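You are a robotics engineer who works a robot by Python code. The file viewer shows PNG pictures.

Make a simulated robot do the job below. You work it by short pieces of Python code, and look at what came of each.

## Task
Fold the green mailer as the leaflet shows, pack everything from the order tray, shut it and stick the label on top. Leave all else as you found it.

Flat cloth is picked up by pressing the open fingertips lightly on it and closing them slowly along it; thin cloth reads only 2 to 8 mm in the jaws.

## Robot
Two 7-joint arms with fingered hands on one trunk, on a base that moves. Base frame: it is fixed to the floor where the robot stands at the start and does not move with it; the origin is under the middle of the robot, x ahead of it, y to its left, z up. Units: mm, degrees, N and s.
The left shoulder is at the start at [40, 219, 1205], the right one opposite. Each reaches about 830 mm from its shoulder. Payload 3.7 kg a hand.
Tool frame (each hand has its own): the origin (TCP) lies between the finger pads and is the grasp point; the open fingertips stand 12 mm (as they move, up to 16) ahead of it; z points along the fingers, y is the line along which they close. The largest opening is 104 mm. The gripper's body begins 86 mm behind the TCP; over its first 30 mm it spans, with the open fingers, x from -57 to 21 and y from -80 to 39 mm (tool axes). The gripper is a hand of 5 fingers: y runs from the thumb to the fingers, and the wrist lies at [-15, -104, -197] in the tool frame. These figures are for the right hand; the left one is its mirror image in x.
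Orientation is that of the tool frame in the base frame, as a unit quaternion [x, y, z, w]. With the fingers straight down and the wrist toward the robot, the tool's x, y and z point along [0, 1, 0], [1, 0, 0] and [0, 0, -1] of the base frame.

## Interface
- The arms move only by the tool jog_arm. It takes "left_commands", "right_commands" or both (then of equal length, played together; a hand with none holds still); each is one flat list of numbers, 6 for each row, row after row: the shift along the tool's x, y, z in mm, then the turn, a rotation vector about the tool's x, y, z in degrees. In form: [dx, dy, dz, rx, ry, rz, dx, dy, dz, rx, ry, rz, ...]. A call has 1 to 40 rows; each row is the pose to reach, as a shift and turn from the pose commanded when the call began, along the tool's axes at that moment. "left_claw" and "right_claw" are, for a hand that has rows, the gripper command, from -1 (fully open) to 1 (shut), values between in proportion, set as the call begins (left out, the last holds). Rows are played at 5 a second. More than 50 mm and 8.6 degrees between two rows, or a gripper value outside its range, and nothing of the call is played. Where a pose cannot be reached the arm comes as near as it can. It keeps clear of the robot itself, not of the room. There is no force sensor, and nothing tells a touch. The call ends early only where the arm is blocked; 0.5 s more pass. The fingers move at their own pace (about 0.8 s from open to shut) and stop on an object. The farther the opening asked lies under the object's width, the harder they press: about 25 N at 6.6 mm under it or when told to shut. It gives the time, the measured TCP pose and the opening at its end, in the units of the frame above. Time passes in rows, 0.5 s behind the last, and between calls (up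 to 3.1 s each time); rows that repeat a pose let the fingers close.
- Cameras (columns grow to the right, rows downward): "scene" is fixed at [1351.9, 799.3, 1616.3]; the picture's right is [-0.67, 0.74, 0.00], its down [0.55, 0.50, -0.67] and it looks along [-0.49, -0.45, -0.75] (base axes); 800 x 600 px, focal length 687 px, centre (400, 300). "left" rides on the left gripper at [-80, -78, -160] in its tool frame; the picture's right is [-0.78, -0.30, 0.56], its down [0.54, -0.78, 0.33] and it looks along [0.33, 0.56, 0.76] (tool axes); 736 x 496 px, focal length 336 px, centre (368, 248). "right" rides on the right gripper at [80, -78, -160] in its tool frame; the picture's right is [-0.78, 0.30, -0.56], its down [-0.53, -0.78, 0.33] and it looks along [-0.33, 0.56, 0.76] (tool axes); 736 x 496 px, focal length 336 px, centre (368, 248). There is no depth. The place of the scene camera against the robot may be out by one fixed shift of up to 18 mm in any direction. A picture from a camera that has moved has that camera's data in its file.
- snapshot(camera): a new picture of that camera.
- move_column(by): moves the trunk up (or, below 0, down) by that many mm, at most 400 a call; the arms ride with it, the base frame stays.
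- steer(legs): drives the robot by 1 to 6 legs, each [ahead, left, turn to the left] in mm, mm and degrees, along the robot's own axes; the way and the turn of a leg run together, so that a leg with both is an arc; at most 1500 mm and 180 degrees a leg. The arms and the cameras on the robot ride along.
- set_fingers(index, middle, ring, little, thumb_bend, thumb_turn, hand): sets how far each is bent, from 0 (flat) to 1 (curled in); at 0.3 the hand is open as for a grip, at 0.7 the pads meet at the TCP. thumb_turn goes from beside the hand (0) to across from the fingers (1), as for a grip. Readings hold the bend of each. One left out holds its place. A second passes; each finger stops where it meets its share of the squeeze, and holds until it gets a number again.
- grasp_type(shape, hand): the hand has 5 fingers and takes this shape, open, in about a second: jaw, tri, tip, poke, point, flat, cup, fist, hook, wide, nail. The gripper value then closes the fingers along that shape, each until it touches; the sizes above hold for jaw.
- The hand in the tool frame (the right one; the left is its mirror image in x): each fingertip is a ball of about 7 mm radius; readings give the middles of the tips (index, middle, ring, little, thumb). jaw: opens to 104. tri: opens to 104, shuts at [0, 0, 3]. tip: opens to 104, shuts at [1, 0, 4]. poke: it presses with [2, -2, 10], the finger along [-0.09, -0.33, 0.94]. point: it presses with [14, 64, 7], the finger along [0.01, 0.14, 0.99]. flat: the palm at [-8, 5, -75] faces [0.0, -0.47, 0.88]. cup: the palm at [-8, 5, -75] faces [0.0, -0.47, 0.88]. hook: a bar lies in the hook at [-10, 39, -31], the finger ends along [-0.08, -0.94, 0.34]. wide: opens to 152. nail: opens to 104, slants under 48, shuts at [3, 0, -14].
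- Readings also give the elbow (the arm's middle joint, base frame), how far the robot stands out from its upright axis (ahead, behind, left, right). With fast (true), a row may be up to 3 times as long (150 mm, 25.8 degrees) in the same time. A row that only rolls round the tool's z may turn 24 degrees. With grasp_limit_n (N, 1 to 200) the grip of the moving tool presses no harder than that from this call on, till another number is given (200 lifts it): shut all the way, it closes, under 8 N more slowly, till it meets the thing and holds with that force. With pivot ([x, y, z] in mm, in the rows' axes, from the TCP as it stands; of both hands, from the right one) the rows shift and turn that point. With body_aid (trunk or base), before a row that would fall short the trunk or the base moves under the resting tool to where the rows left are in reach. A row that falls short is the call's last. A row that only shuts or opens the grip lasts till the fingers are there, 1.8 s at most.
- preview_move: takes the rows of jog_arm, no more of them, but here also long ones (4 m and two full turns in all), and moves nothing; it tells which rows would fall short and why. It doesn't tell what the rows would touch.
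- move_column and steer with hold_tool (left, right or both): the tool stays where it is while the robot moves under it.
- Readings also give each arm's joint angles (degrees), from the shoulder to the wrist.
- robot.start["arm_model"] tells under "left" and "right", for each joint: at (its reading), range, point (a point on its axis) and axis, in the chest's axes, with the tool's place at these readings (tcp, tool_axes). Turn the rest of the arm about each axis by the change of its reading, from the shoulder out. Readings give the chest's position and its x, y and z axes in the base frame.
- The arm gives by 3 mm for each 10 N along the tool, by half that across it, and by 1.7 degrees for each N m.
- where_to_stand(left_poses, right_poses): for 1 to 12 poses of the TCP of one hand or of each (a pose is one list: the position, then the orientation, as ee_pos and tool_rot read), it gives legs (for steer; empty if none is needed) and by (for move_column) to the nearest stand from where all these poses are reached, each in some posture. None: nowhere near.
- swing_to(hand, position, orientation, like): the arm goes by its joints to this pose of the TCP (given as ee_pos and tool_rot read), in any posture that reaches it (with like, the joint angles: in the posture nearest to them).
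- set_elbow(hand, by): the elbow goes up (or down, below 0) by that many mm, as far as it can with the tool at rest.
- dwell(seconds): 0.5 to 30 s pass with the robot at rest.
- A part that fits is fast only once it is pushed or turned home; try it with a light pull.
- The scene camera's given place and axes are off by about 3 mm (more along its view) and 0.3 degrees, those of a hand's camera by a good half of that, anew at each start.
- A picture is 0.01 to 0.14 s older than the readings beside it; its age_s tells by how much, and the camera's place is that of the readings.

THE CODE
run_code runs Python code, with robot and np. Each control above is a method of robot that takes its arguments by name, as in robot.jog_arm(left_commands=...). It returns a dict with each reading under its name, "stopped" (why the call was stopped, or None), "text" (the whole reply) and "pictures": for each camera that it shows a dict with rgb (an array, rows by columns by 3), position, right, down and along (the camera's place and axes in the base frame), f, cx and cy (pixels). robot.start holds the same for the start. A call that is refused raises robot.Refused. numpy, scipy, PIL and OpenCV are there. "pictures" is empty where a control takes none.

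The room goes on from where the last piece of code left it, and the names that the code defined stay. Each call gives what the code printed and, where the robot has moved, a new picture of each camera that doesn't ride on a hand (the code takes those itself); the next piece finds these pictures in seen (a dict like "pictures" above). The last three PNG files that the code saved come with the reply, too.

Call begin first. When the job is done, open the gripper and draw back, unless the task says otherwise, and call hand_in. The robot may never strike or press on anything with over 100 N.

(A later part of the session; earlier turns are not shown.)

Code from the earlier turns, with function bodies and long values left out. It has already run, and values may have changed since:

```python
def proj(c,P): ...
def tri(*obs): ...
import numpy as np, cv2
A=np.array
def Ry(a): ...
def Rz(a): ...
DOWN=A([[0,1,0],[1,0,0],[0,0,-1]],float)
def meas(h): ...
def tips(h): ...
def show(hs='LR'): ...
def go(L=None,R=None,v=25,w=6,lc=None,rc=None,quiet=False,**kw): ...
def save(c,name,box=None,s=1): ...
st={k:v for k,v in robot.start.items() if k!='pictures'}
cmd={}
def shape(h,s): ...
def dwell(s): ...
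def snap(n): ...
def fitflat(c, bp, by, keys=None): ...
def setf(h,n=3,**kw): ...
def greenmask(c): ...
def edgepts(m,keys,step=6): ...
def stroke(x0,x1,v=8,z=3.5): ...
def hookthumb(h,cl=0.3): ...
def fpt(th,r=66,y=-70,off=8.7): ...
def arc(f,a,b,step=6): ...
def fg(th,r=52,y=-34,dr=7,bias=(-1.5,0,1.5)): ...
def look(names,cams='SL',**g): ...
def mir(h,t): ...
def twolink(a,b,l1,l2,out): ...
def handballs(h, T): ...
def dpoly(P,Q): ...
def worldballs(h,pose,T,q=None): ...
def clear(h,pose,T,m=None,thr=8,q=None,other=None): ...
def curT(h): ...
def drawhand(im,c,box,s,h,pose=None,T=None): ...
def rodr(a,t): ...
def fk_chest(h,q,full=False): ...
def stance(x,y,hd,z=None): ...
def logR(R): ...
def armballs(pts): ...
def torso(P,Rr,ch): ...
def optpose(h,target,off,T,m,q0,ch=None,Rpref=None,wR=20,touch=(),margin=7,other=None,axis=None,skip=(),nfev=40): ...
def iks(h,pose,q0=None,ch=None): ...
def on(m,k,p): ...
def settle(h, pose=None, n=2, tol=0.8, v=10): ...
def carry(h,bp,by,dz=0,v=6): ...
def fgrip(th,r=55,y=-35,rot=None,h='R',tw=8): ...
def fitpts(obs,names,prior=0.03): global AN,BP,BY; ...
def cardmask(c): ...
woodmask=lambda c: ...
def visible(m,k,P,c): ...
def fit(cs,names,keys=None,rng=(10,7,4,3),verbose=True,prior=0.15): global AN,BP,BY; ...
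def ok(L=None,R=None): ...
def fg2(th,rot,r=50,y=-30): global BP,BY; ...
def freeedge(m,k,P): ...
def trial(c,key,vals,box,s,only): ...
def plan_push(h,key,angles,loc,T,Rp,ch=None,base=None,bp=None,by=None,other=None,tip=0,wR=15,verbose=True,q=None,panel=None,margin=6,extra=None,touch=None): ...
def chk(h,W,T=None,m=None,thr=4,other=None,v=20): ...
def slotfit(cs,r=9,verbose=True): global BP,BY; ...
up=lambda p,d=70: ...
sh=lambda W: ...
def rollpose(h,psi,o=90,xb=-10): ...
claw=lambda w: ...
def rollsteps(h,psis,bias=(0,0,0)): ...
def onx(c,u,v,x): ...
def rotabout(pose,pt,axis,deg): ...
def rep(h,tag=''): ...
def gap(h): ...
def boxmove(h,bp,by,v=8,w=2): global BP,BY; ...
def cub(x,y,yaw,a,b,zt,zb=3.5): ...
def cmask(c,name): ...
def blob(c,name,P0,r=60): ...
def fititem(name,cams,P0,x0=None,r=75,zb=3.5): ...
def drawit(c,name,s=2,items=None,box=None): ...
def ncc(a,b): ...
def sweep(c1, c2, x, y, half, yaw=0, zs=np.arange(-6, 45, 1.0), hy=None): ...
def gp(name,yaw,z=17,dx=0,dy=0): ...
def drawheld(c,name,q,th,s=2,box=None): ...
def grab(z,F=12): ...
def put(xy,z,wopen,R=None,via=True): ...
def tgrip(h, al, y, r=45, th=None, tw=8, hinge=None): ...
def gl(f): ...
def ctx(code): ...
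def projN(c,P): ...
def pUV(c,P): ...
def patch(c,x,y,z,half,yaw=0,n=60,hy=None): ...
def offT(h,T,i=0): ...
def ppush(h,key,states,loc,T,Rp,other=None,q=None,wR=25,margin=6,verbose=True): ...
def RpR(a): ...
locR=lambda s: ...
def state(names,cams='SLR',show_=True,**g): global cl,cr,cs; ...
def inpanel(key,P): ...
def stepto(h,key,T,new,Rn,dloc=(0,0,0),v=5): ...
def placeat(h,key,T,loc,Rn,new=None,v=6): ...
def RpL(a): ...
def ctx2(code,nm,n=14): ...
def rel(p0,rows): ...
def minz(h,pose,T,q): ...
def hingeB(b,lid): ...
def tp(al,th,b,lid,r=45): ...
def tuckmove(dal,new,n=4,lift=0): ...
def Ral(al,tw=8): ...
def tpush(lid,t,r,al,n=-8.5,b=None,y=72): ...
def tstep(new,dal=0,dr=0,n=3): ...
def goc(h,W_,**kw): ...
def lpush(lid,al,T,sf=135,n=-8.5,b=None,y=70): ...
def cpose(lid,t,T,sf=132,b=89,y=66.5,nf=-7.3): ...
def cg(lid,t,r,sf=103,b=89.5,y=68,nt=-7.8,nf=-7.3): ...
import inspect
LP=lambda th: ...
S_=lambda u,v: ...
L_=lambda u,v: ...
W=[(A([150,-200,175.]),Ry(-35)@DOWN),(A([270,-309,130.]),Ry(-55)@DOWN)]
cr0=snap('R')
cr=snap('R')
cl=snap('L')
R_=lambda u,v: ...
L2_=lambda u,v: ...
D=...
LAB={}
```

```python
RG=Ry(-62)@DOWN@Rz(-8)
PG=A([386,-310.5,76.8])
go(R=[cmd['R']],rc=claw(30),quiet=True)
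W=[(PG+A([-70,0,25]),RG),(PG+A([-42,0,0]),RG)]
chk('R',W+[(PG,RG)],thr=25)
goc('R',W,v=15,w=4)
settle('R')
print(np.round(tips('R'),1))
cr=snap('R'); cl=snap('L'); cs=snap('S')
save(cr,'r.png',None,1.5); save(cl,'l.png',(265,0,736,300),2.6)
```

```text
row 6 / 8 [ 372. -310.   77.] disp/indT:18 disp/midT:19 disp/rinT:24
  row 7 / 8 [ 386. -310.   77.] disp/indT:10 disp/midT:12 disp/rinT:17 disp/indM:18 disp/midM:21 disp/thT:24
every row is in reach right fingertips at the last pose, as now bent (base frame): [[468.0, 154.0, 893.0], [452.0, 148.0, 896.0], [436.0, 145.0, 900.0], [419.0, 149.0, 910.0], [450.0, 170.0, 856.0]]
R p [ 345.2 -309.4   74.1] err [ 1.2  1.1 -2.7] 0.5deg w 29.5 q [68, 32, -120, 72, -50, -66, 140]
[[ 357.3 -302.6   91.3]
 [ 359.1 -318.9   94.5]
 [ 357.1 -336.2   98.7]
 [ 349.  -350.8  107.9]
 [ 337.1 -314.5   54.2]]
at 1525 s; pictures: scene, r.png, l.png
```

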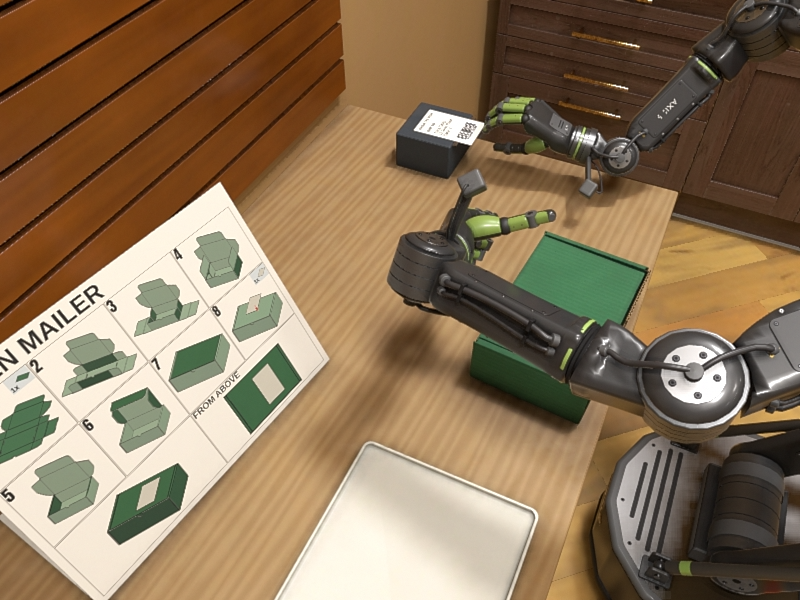

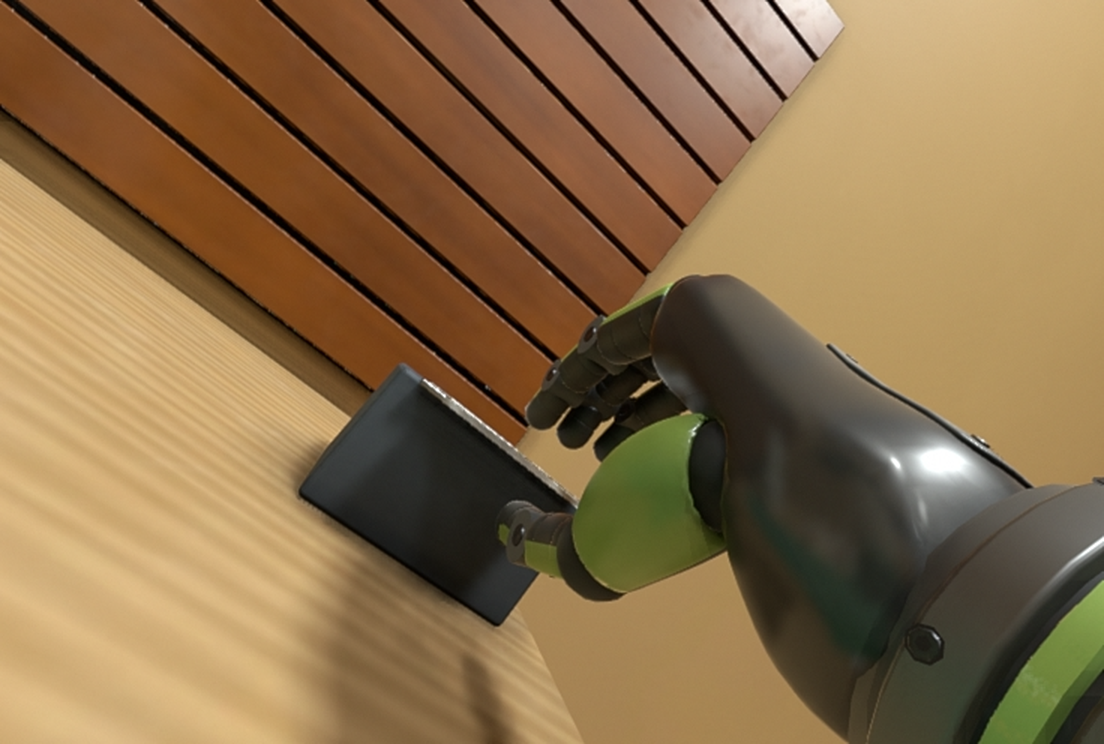

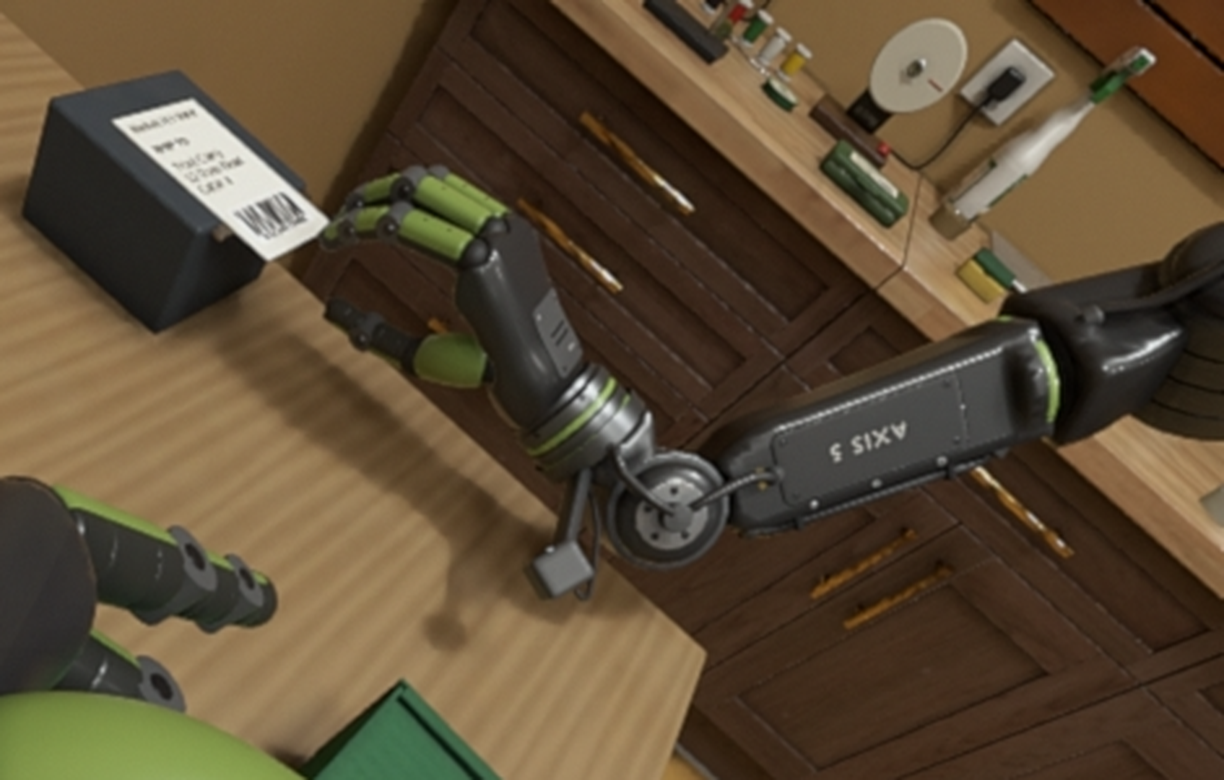

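```python
print(np.round(cr['position'],1), np.round(meas('R')[0],1))
go(R=[(PG,RG)],v=8,w=3)
settle('R'); show()
print(np.round(tips('R'),1))
cr=snap('R'); cl=snap('L'); cs=snap('S')
save(cr,'r.png',(150,200,450,460),3.6); save(cl,'l.png',(265,10,480,160),5)
from PIL import Image
print([proj(cr,LAB[k]).round(1) for k in ('FL','FR','BL','BR')])
```

```text
[ 162.4 -242.7   73.9] [ 344.7 -311.4   75.9]
R p [ 387.9 -309.4   74.7] err [ 1.9  1.1 -2.1] 0.5deg w 29.5 q [68, 26, -120, 59, -51, -60, 146]
L p [202.1  44.4 173. ] err [ 0.8 -2.1  2.5] 0.0deg w 133.4 q [62, 38, -58, 57, 124, -80, -7]
R p [ 386.7 -310.2   77. ] err [ 2.6  1.4 -1.9] 0.5deg w 29.5 q [68, 27, -120, 60, -51, -60, 146]
[[ 399.3 -301.4   92.4]
 [ 401.1 -317.8   95.6]
 [ 399.1 -335.    99.8]
 [ 391.  -349.6  109. ]
 [ 379.1 -313.4   55.3]]
[array([310.6, 277.4]), array([416.8, 359.5]), array([291.1, 259.7]), array([359. , 310.8])]
at 1527 s; pictures: scene, r.png, l.png
```

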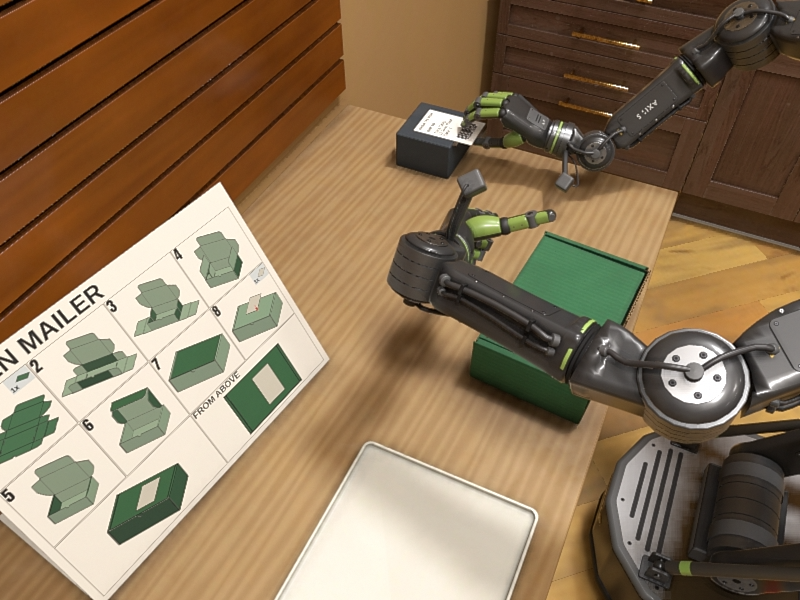

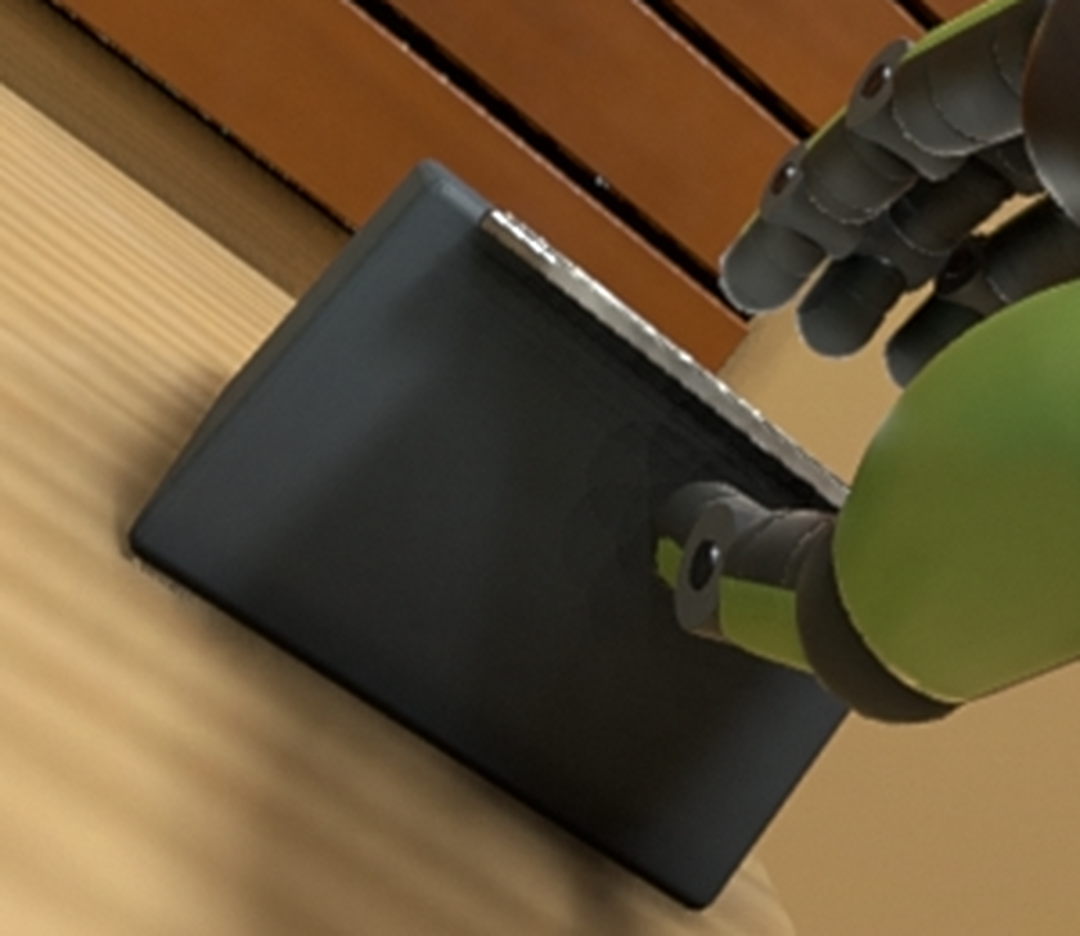

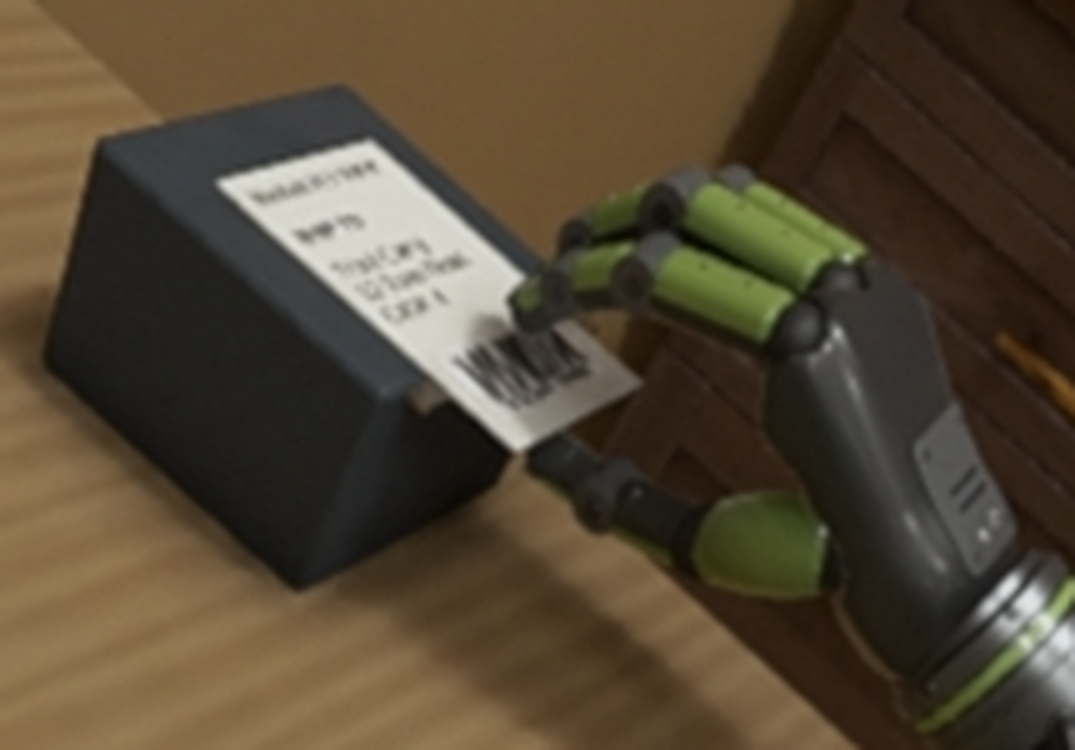

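```python
for w_ in (16,8):
    go(R=[cmd['R']],rc=claw(w_),quiet=True); print(w_,st['right_width'],np.round(tips('R'),1).tolist())
cr1=snap('R'); save(cr1,'r0.png',(150,200,450,460),3)
go(R=[cmd['R']],rc=1,grasp_limit_n=10); dwell(1); print(st['right_width'],np.round(tips('R'),1).tolist(),curT('R').tolist())
cr=snap('R'); cl=snap('L'); cs=snap('S')
save(cr,'r.png',(150,200,450,460),3.6); save(cl,'l.png',(265,10,480,160),5)
```

```text
16 14.6 [[396.2, -302.0, 86.4], [397.2, -319.3, 89.2], [396.3, -335.8, 92.8], [387.2, -351.3, 102.9], [381.0, -311.7, 61.0]]
8 9.3 [[393.0, -303.7, 82.9], [392.4, -320.5, 85.0], [392.7, -336.9, 86.6], [383.3, -352.1, 96.6], [384.7, -309.5, 73.8]]
R p [ 386.2 -310.3   77. ] err [ 2.   1.3 -1.9] 0.5deg w 6.6 q [68, 27, -120, 60, -51, -60, 146]
5.0 [[393.3, -303.3, 80.9], [393.9, -320.2, 83.9], [390.7, -337.7, 84.8], [381.3, -350.6, 93.8], [383.7, -310.2, 71.8]] [[6.1, 7.5, 4.4], [-11.0, 8.1, 3.4], [-28.2, 5.0, 0.0], [-41.4, 6.7, -12.6], [1.0, -5.8, 0.2]]
at 1532 s; pictures: scene, r0.png, r.png, l.png
```

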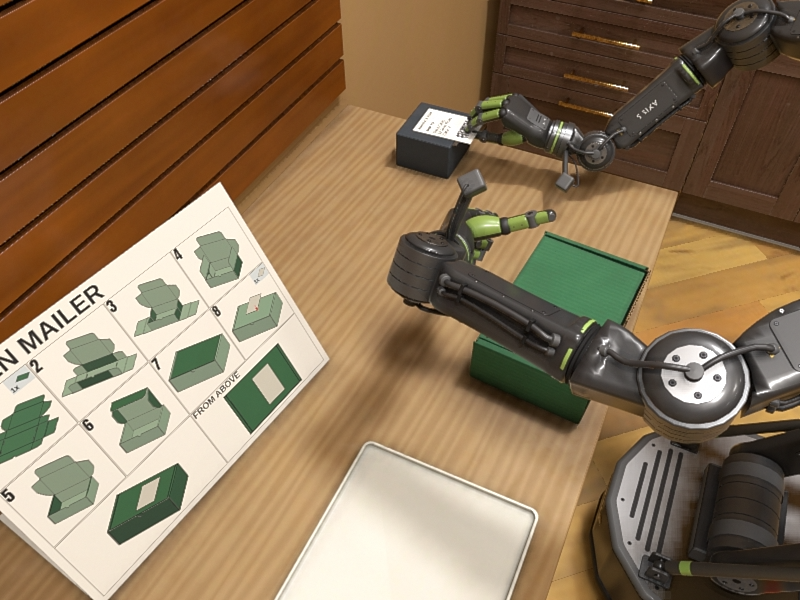

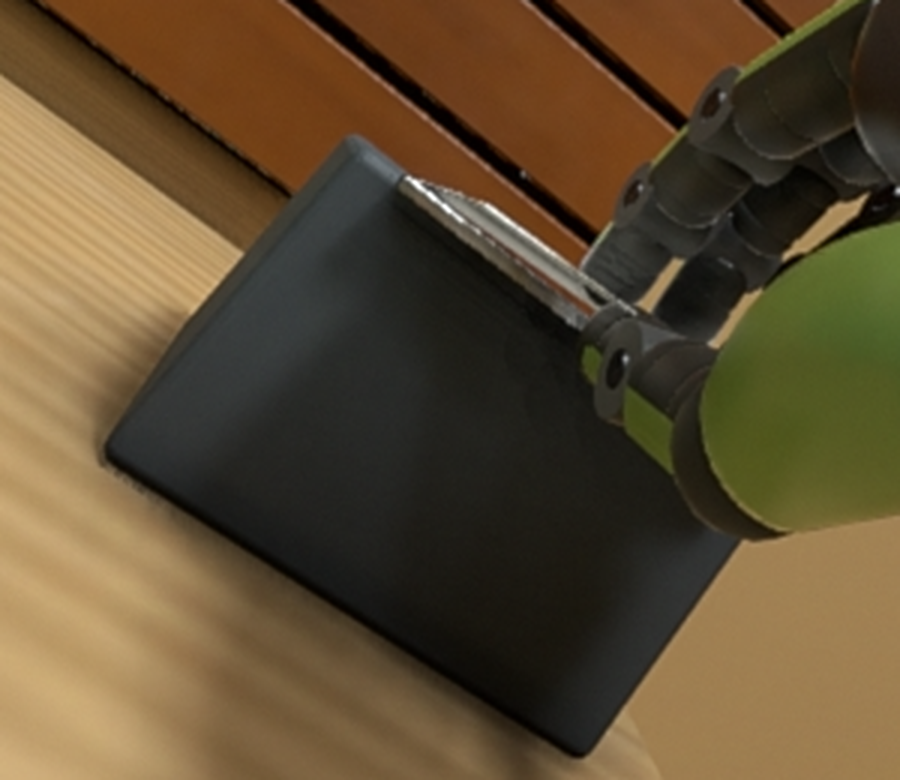

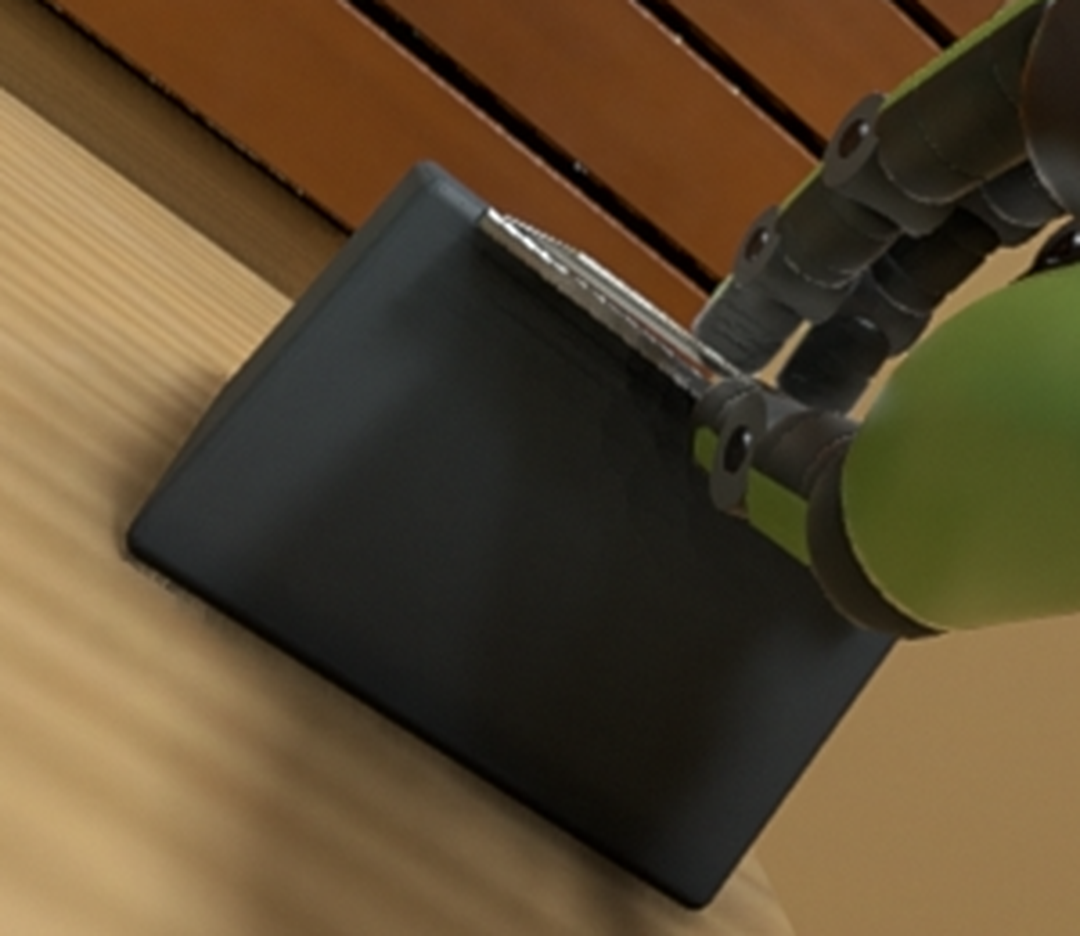

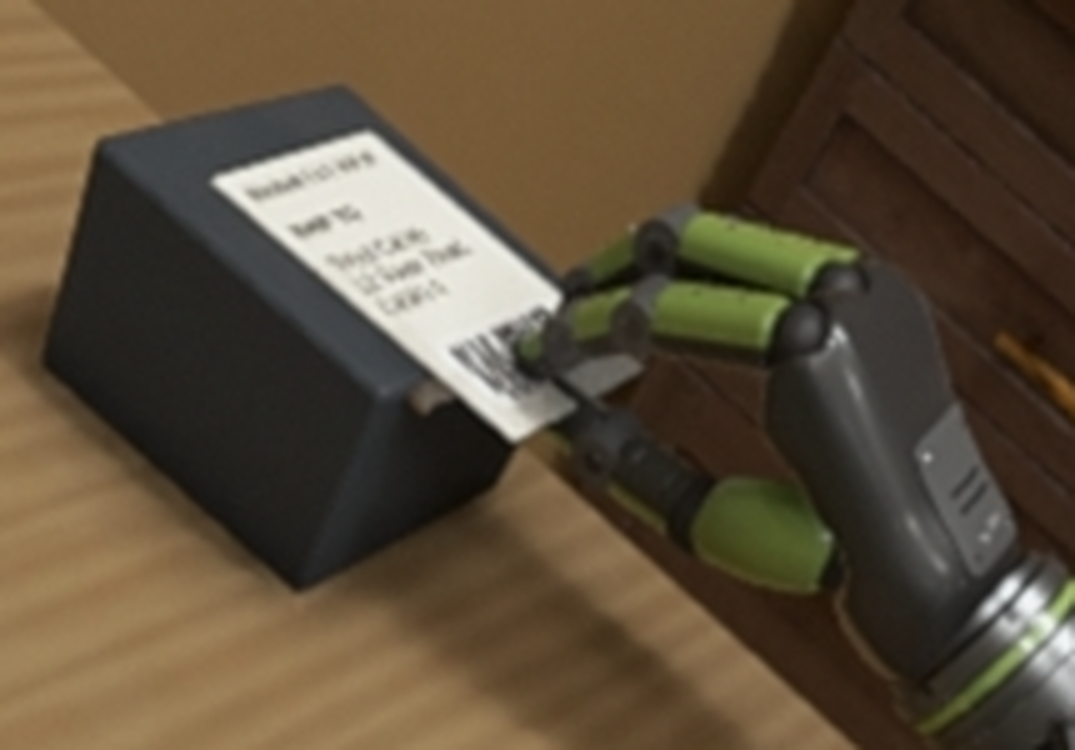

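```python
p0=cmd['R']
go(R=[(p0[0]+A([-1,0,10]),p0[1])],v=2,w=2)
print(st['right_width'],curT('R').tolist())
cr=snap('R'); cl=snap('L'); cs=snap('S')
save(cr,'r.png',(150,200,450,460),3.6); save(cl,'l.png',(265,10,480,160),5); save(cs,'c.png',(380,75,540,195),6)
```

```text
R p [ 385.  -312.5   89. ] err [ 1.9 -1.   0.1] 0.4deg w 4.3 q [69, 28, -119, 63, -50, -60, 144]
4.3 [[6.1, 7.5, 4.4], [-11.6, 6.9, 3.5], [-26.9, 5.1, 0.8], [-41.6, 5.5, -12.1], [1.6, -5.5, 0.4]]
at 1534 s; pictures: scene, r.png, l.png, c.png
```

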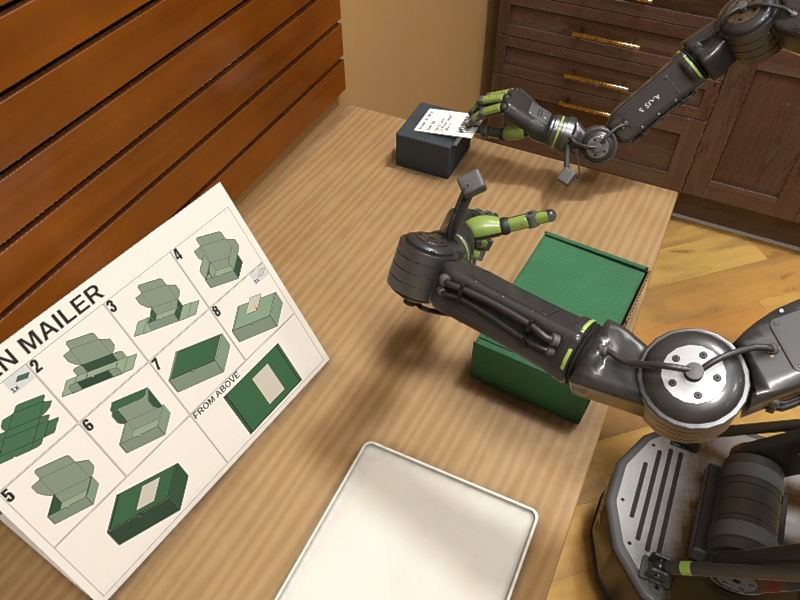

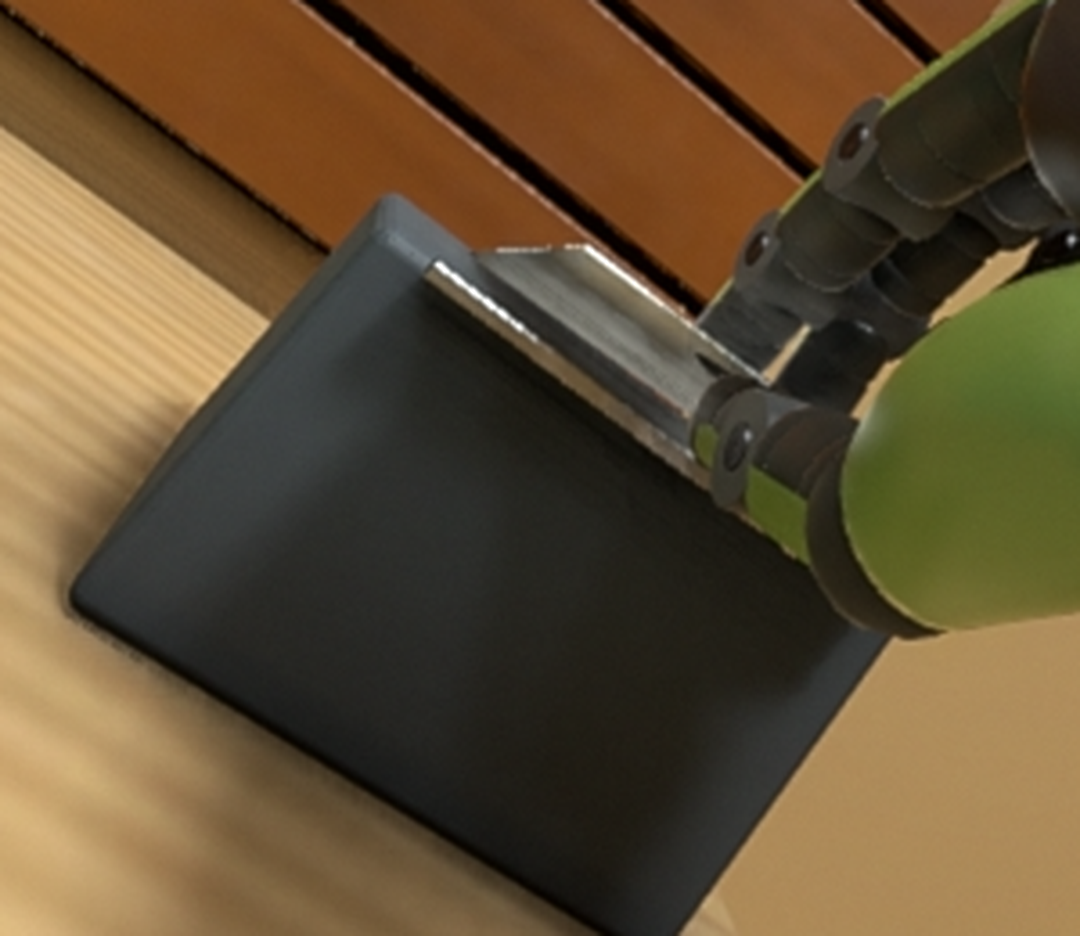

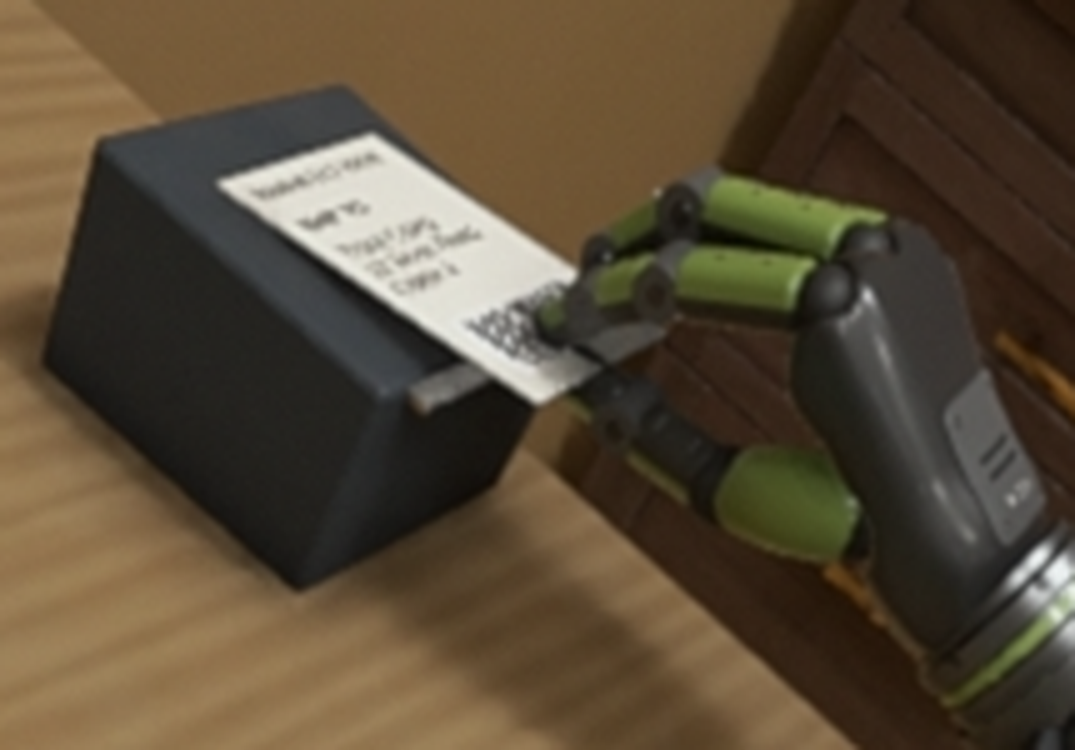

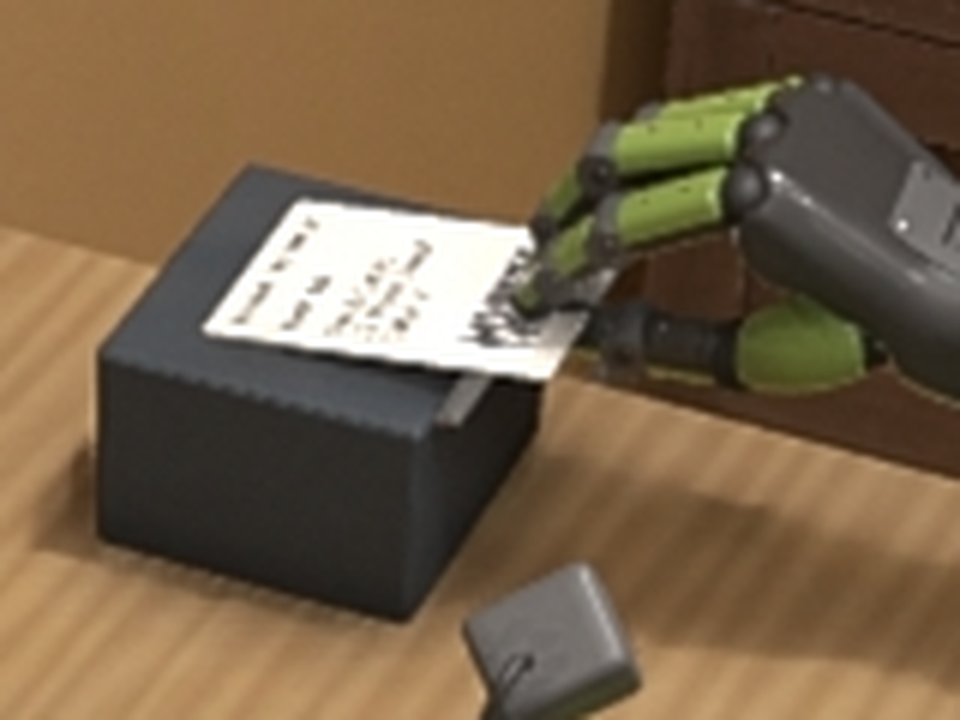

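```python
go(R=[(p0[0]+A([1,0,28]),p0[1])],v=3,w=2)
print(st['right_width'],curT('R').tolist())
cl1=snap('L'); save(cl1,'l0.png',(265,0,480,150),4)
go(R=[(p0[0]+A([5,0,50]),p0[1])],v=3,w=2)
print(st['right_width'],curT('R').tolist())
cr=snap('R'); cl=snap('L'); cs=snap('S')
save(cr,'r.png',(150,200,450,460),3.6); save(cl,'l.png',(265,0,480,150),5)
```

```text
R p [ 386.5 -310.7  107. ] err [1.3 0.9 0.1] 0.4deg w 4.2 q [71, 30, -118, 67, -49, -59, 142]
4.2 [[6.9, 7.1, 3.9], [-10.8, 8.0, 3.6], [-26.9, 5.1, 0.8], [-41.6, 5.5, -12.1], [1.6, -5.5, 0.4]]
R p [ 391.4 -312.1  127.7] err [ 2.2 -0.5 -1.2] 0.5deg w 1.9 q [74, 31, -119, 70, -47, -58, 140]
1.9 [[6.3, 7.1, 3.9], [-11.3, 7.2, 3.3], [-28.4, 5.3, 1.5], [-42.2, 4.7, -11.6], [0.6, -4.2, 1.0]]
at 1537 s; pictures: scene, l0.png, r.png, l.png
```

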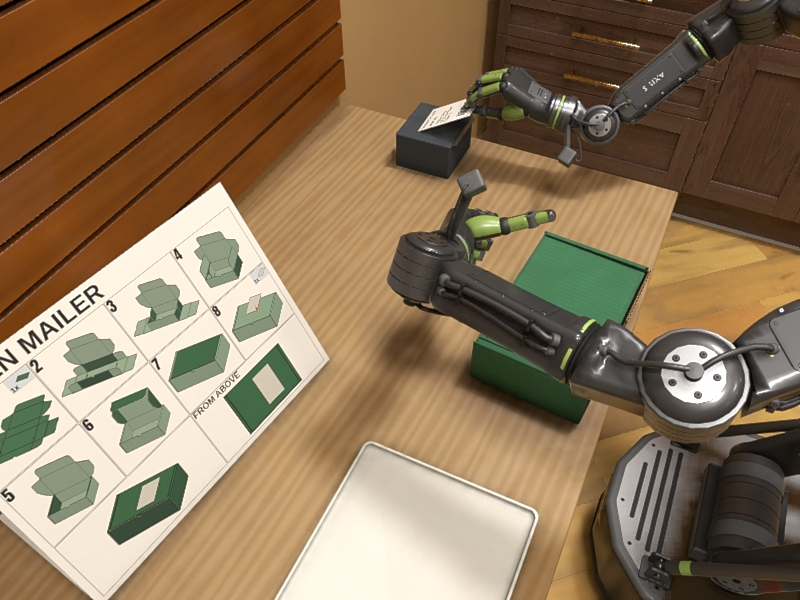

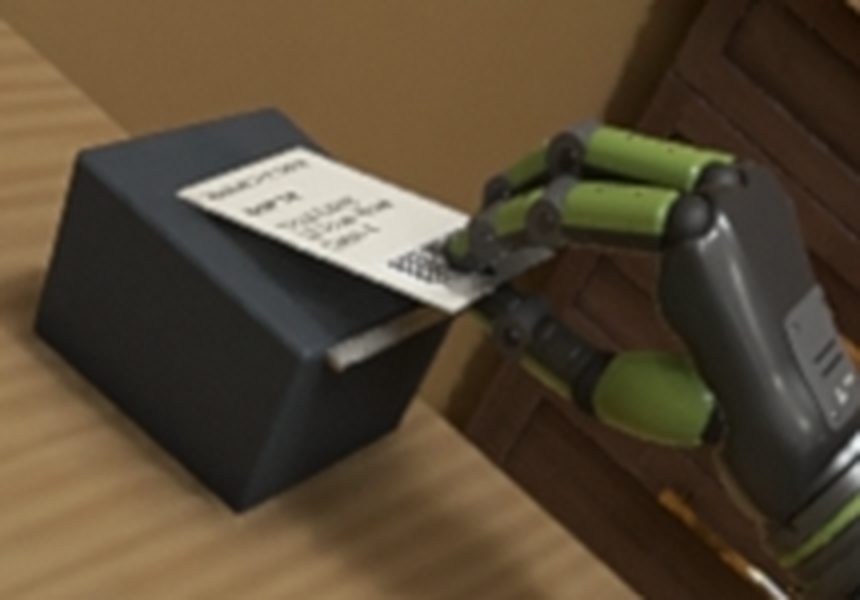

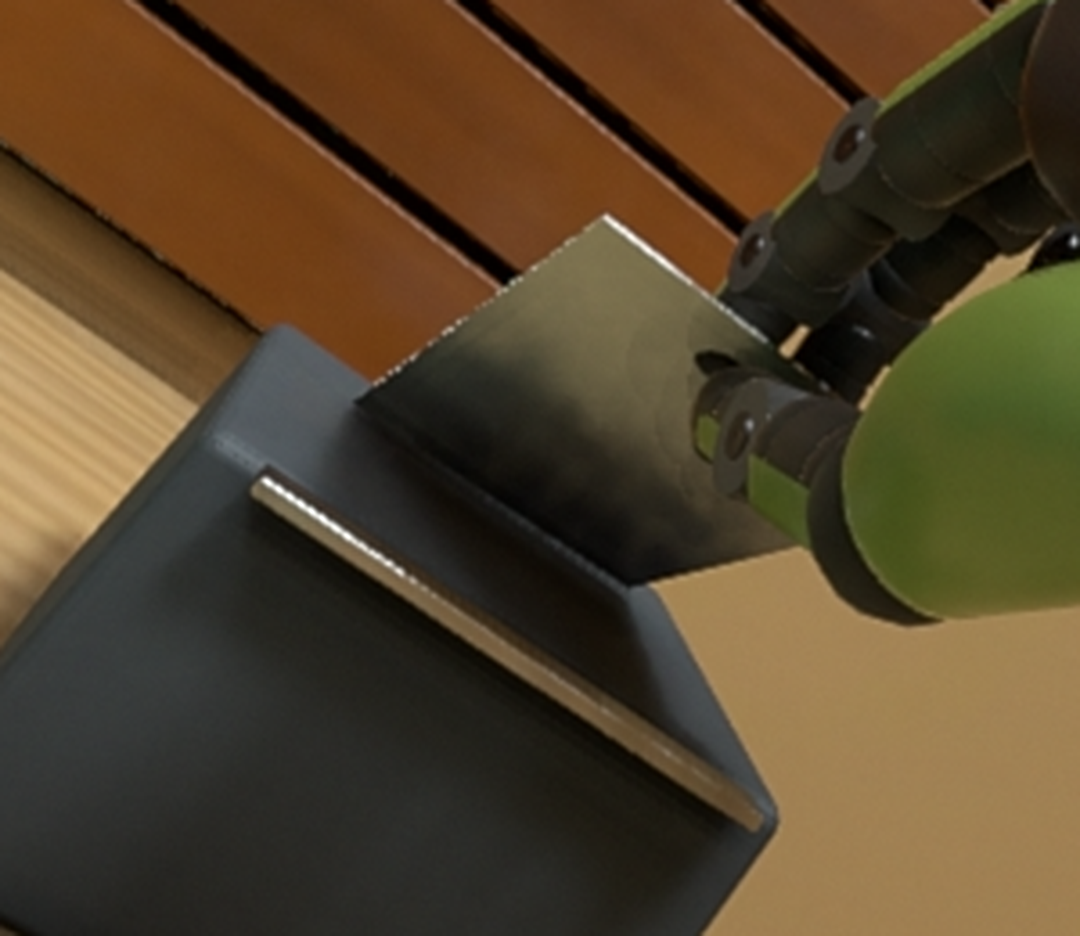

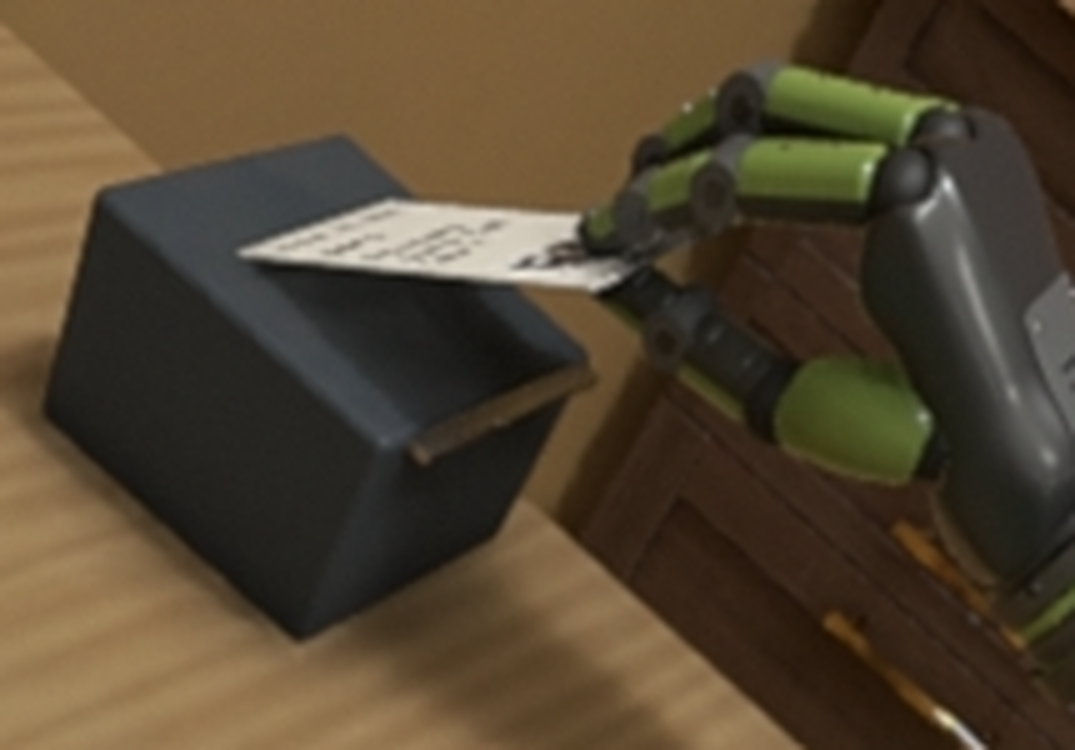

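```python
go(R=[(p0[0]+A([8,0,62]),p0[1])],v=3,w=2)
print(st['right_width'],curT('R').tolist())
cl1=snap('L'); save(cl1,'l0.png',(265,0,480,150),4)
go(R=[(p0[0]+A([10,0,76]),p0[1])],v=3,w=2)
print(st['right_width'],curT('R').tolist())
cr=snap('R'); cl=snap('L'); cs=snap('S')
save(cr,'r.png',(150,200,450,460),3.6); save(cl,'l.png',(265,0,480,150),5)
```

```text
R p [ 393.5 -311.9  138. ] err [ 1.4 -0.3 -2.9] 0.5deg w 1.3 q [76, 32, -118, 71, -46, -58, 139]
1.3 [[6.7, 6.9, 3.8], [-11.2, 6.7, 4.1], [-28.4, 5.3, 1.5], [-42.2, 4.7, -11.6], [0.6, -4.2, 1.0]]
R p [ 396.6 -310.7  154.9] err [2.5 0.8 0. ] 0.5deg w 1.1 q [77, 33, -117, 72, -45, -57, 137]
1.1 [[6.7, 6.9, 3.8], [-11.0, 7.5, 2.8], [-28.7, 4.3, 1.1], [-42.2, 4.7, -11.6], [1.8, -3.6, 2.3]]
at 1540 s; pictures: scene, l0.png, r.png, l.png
```

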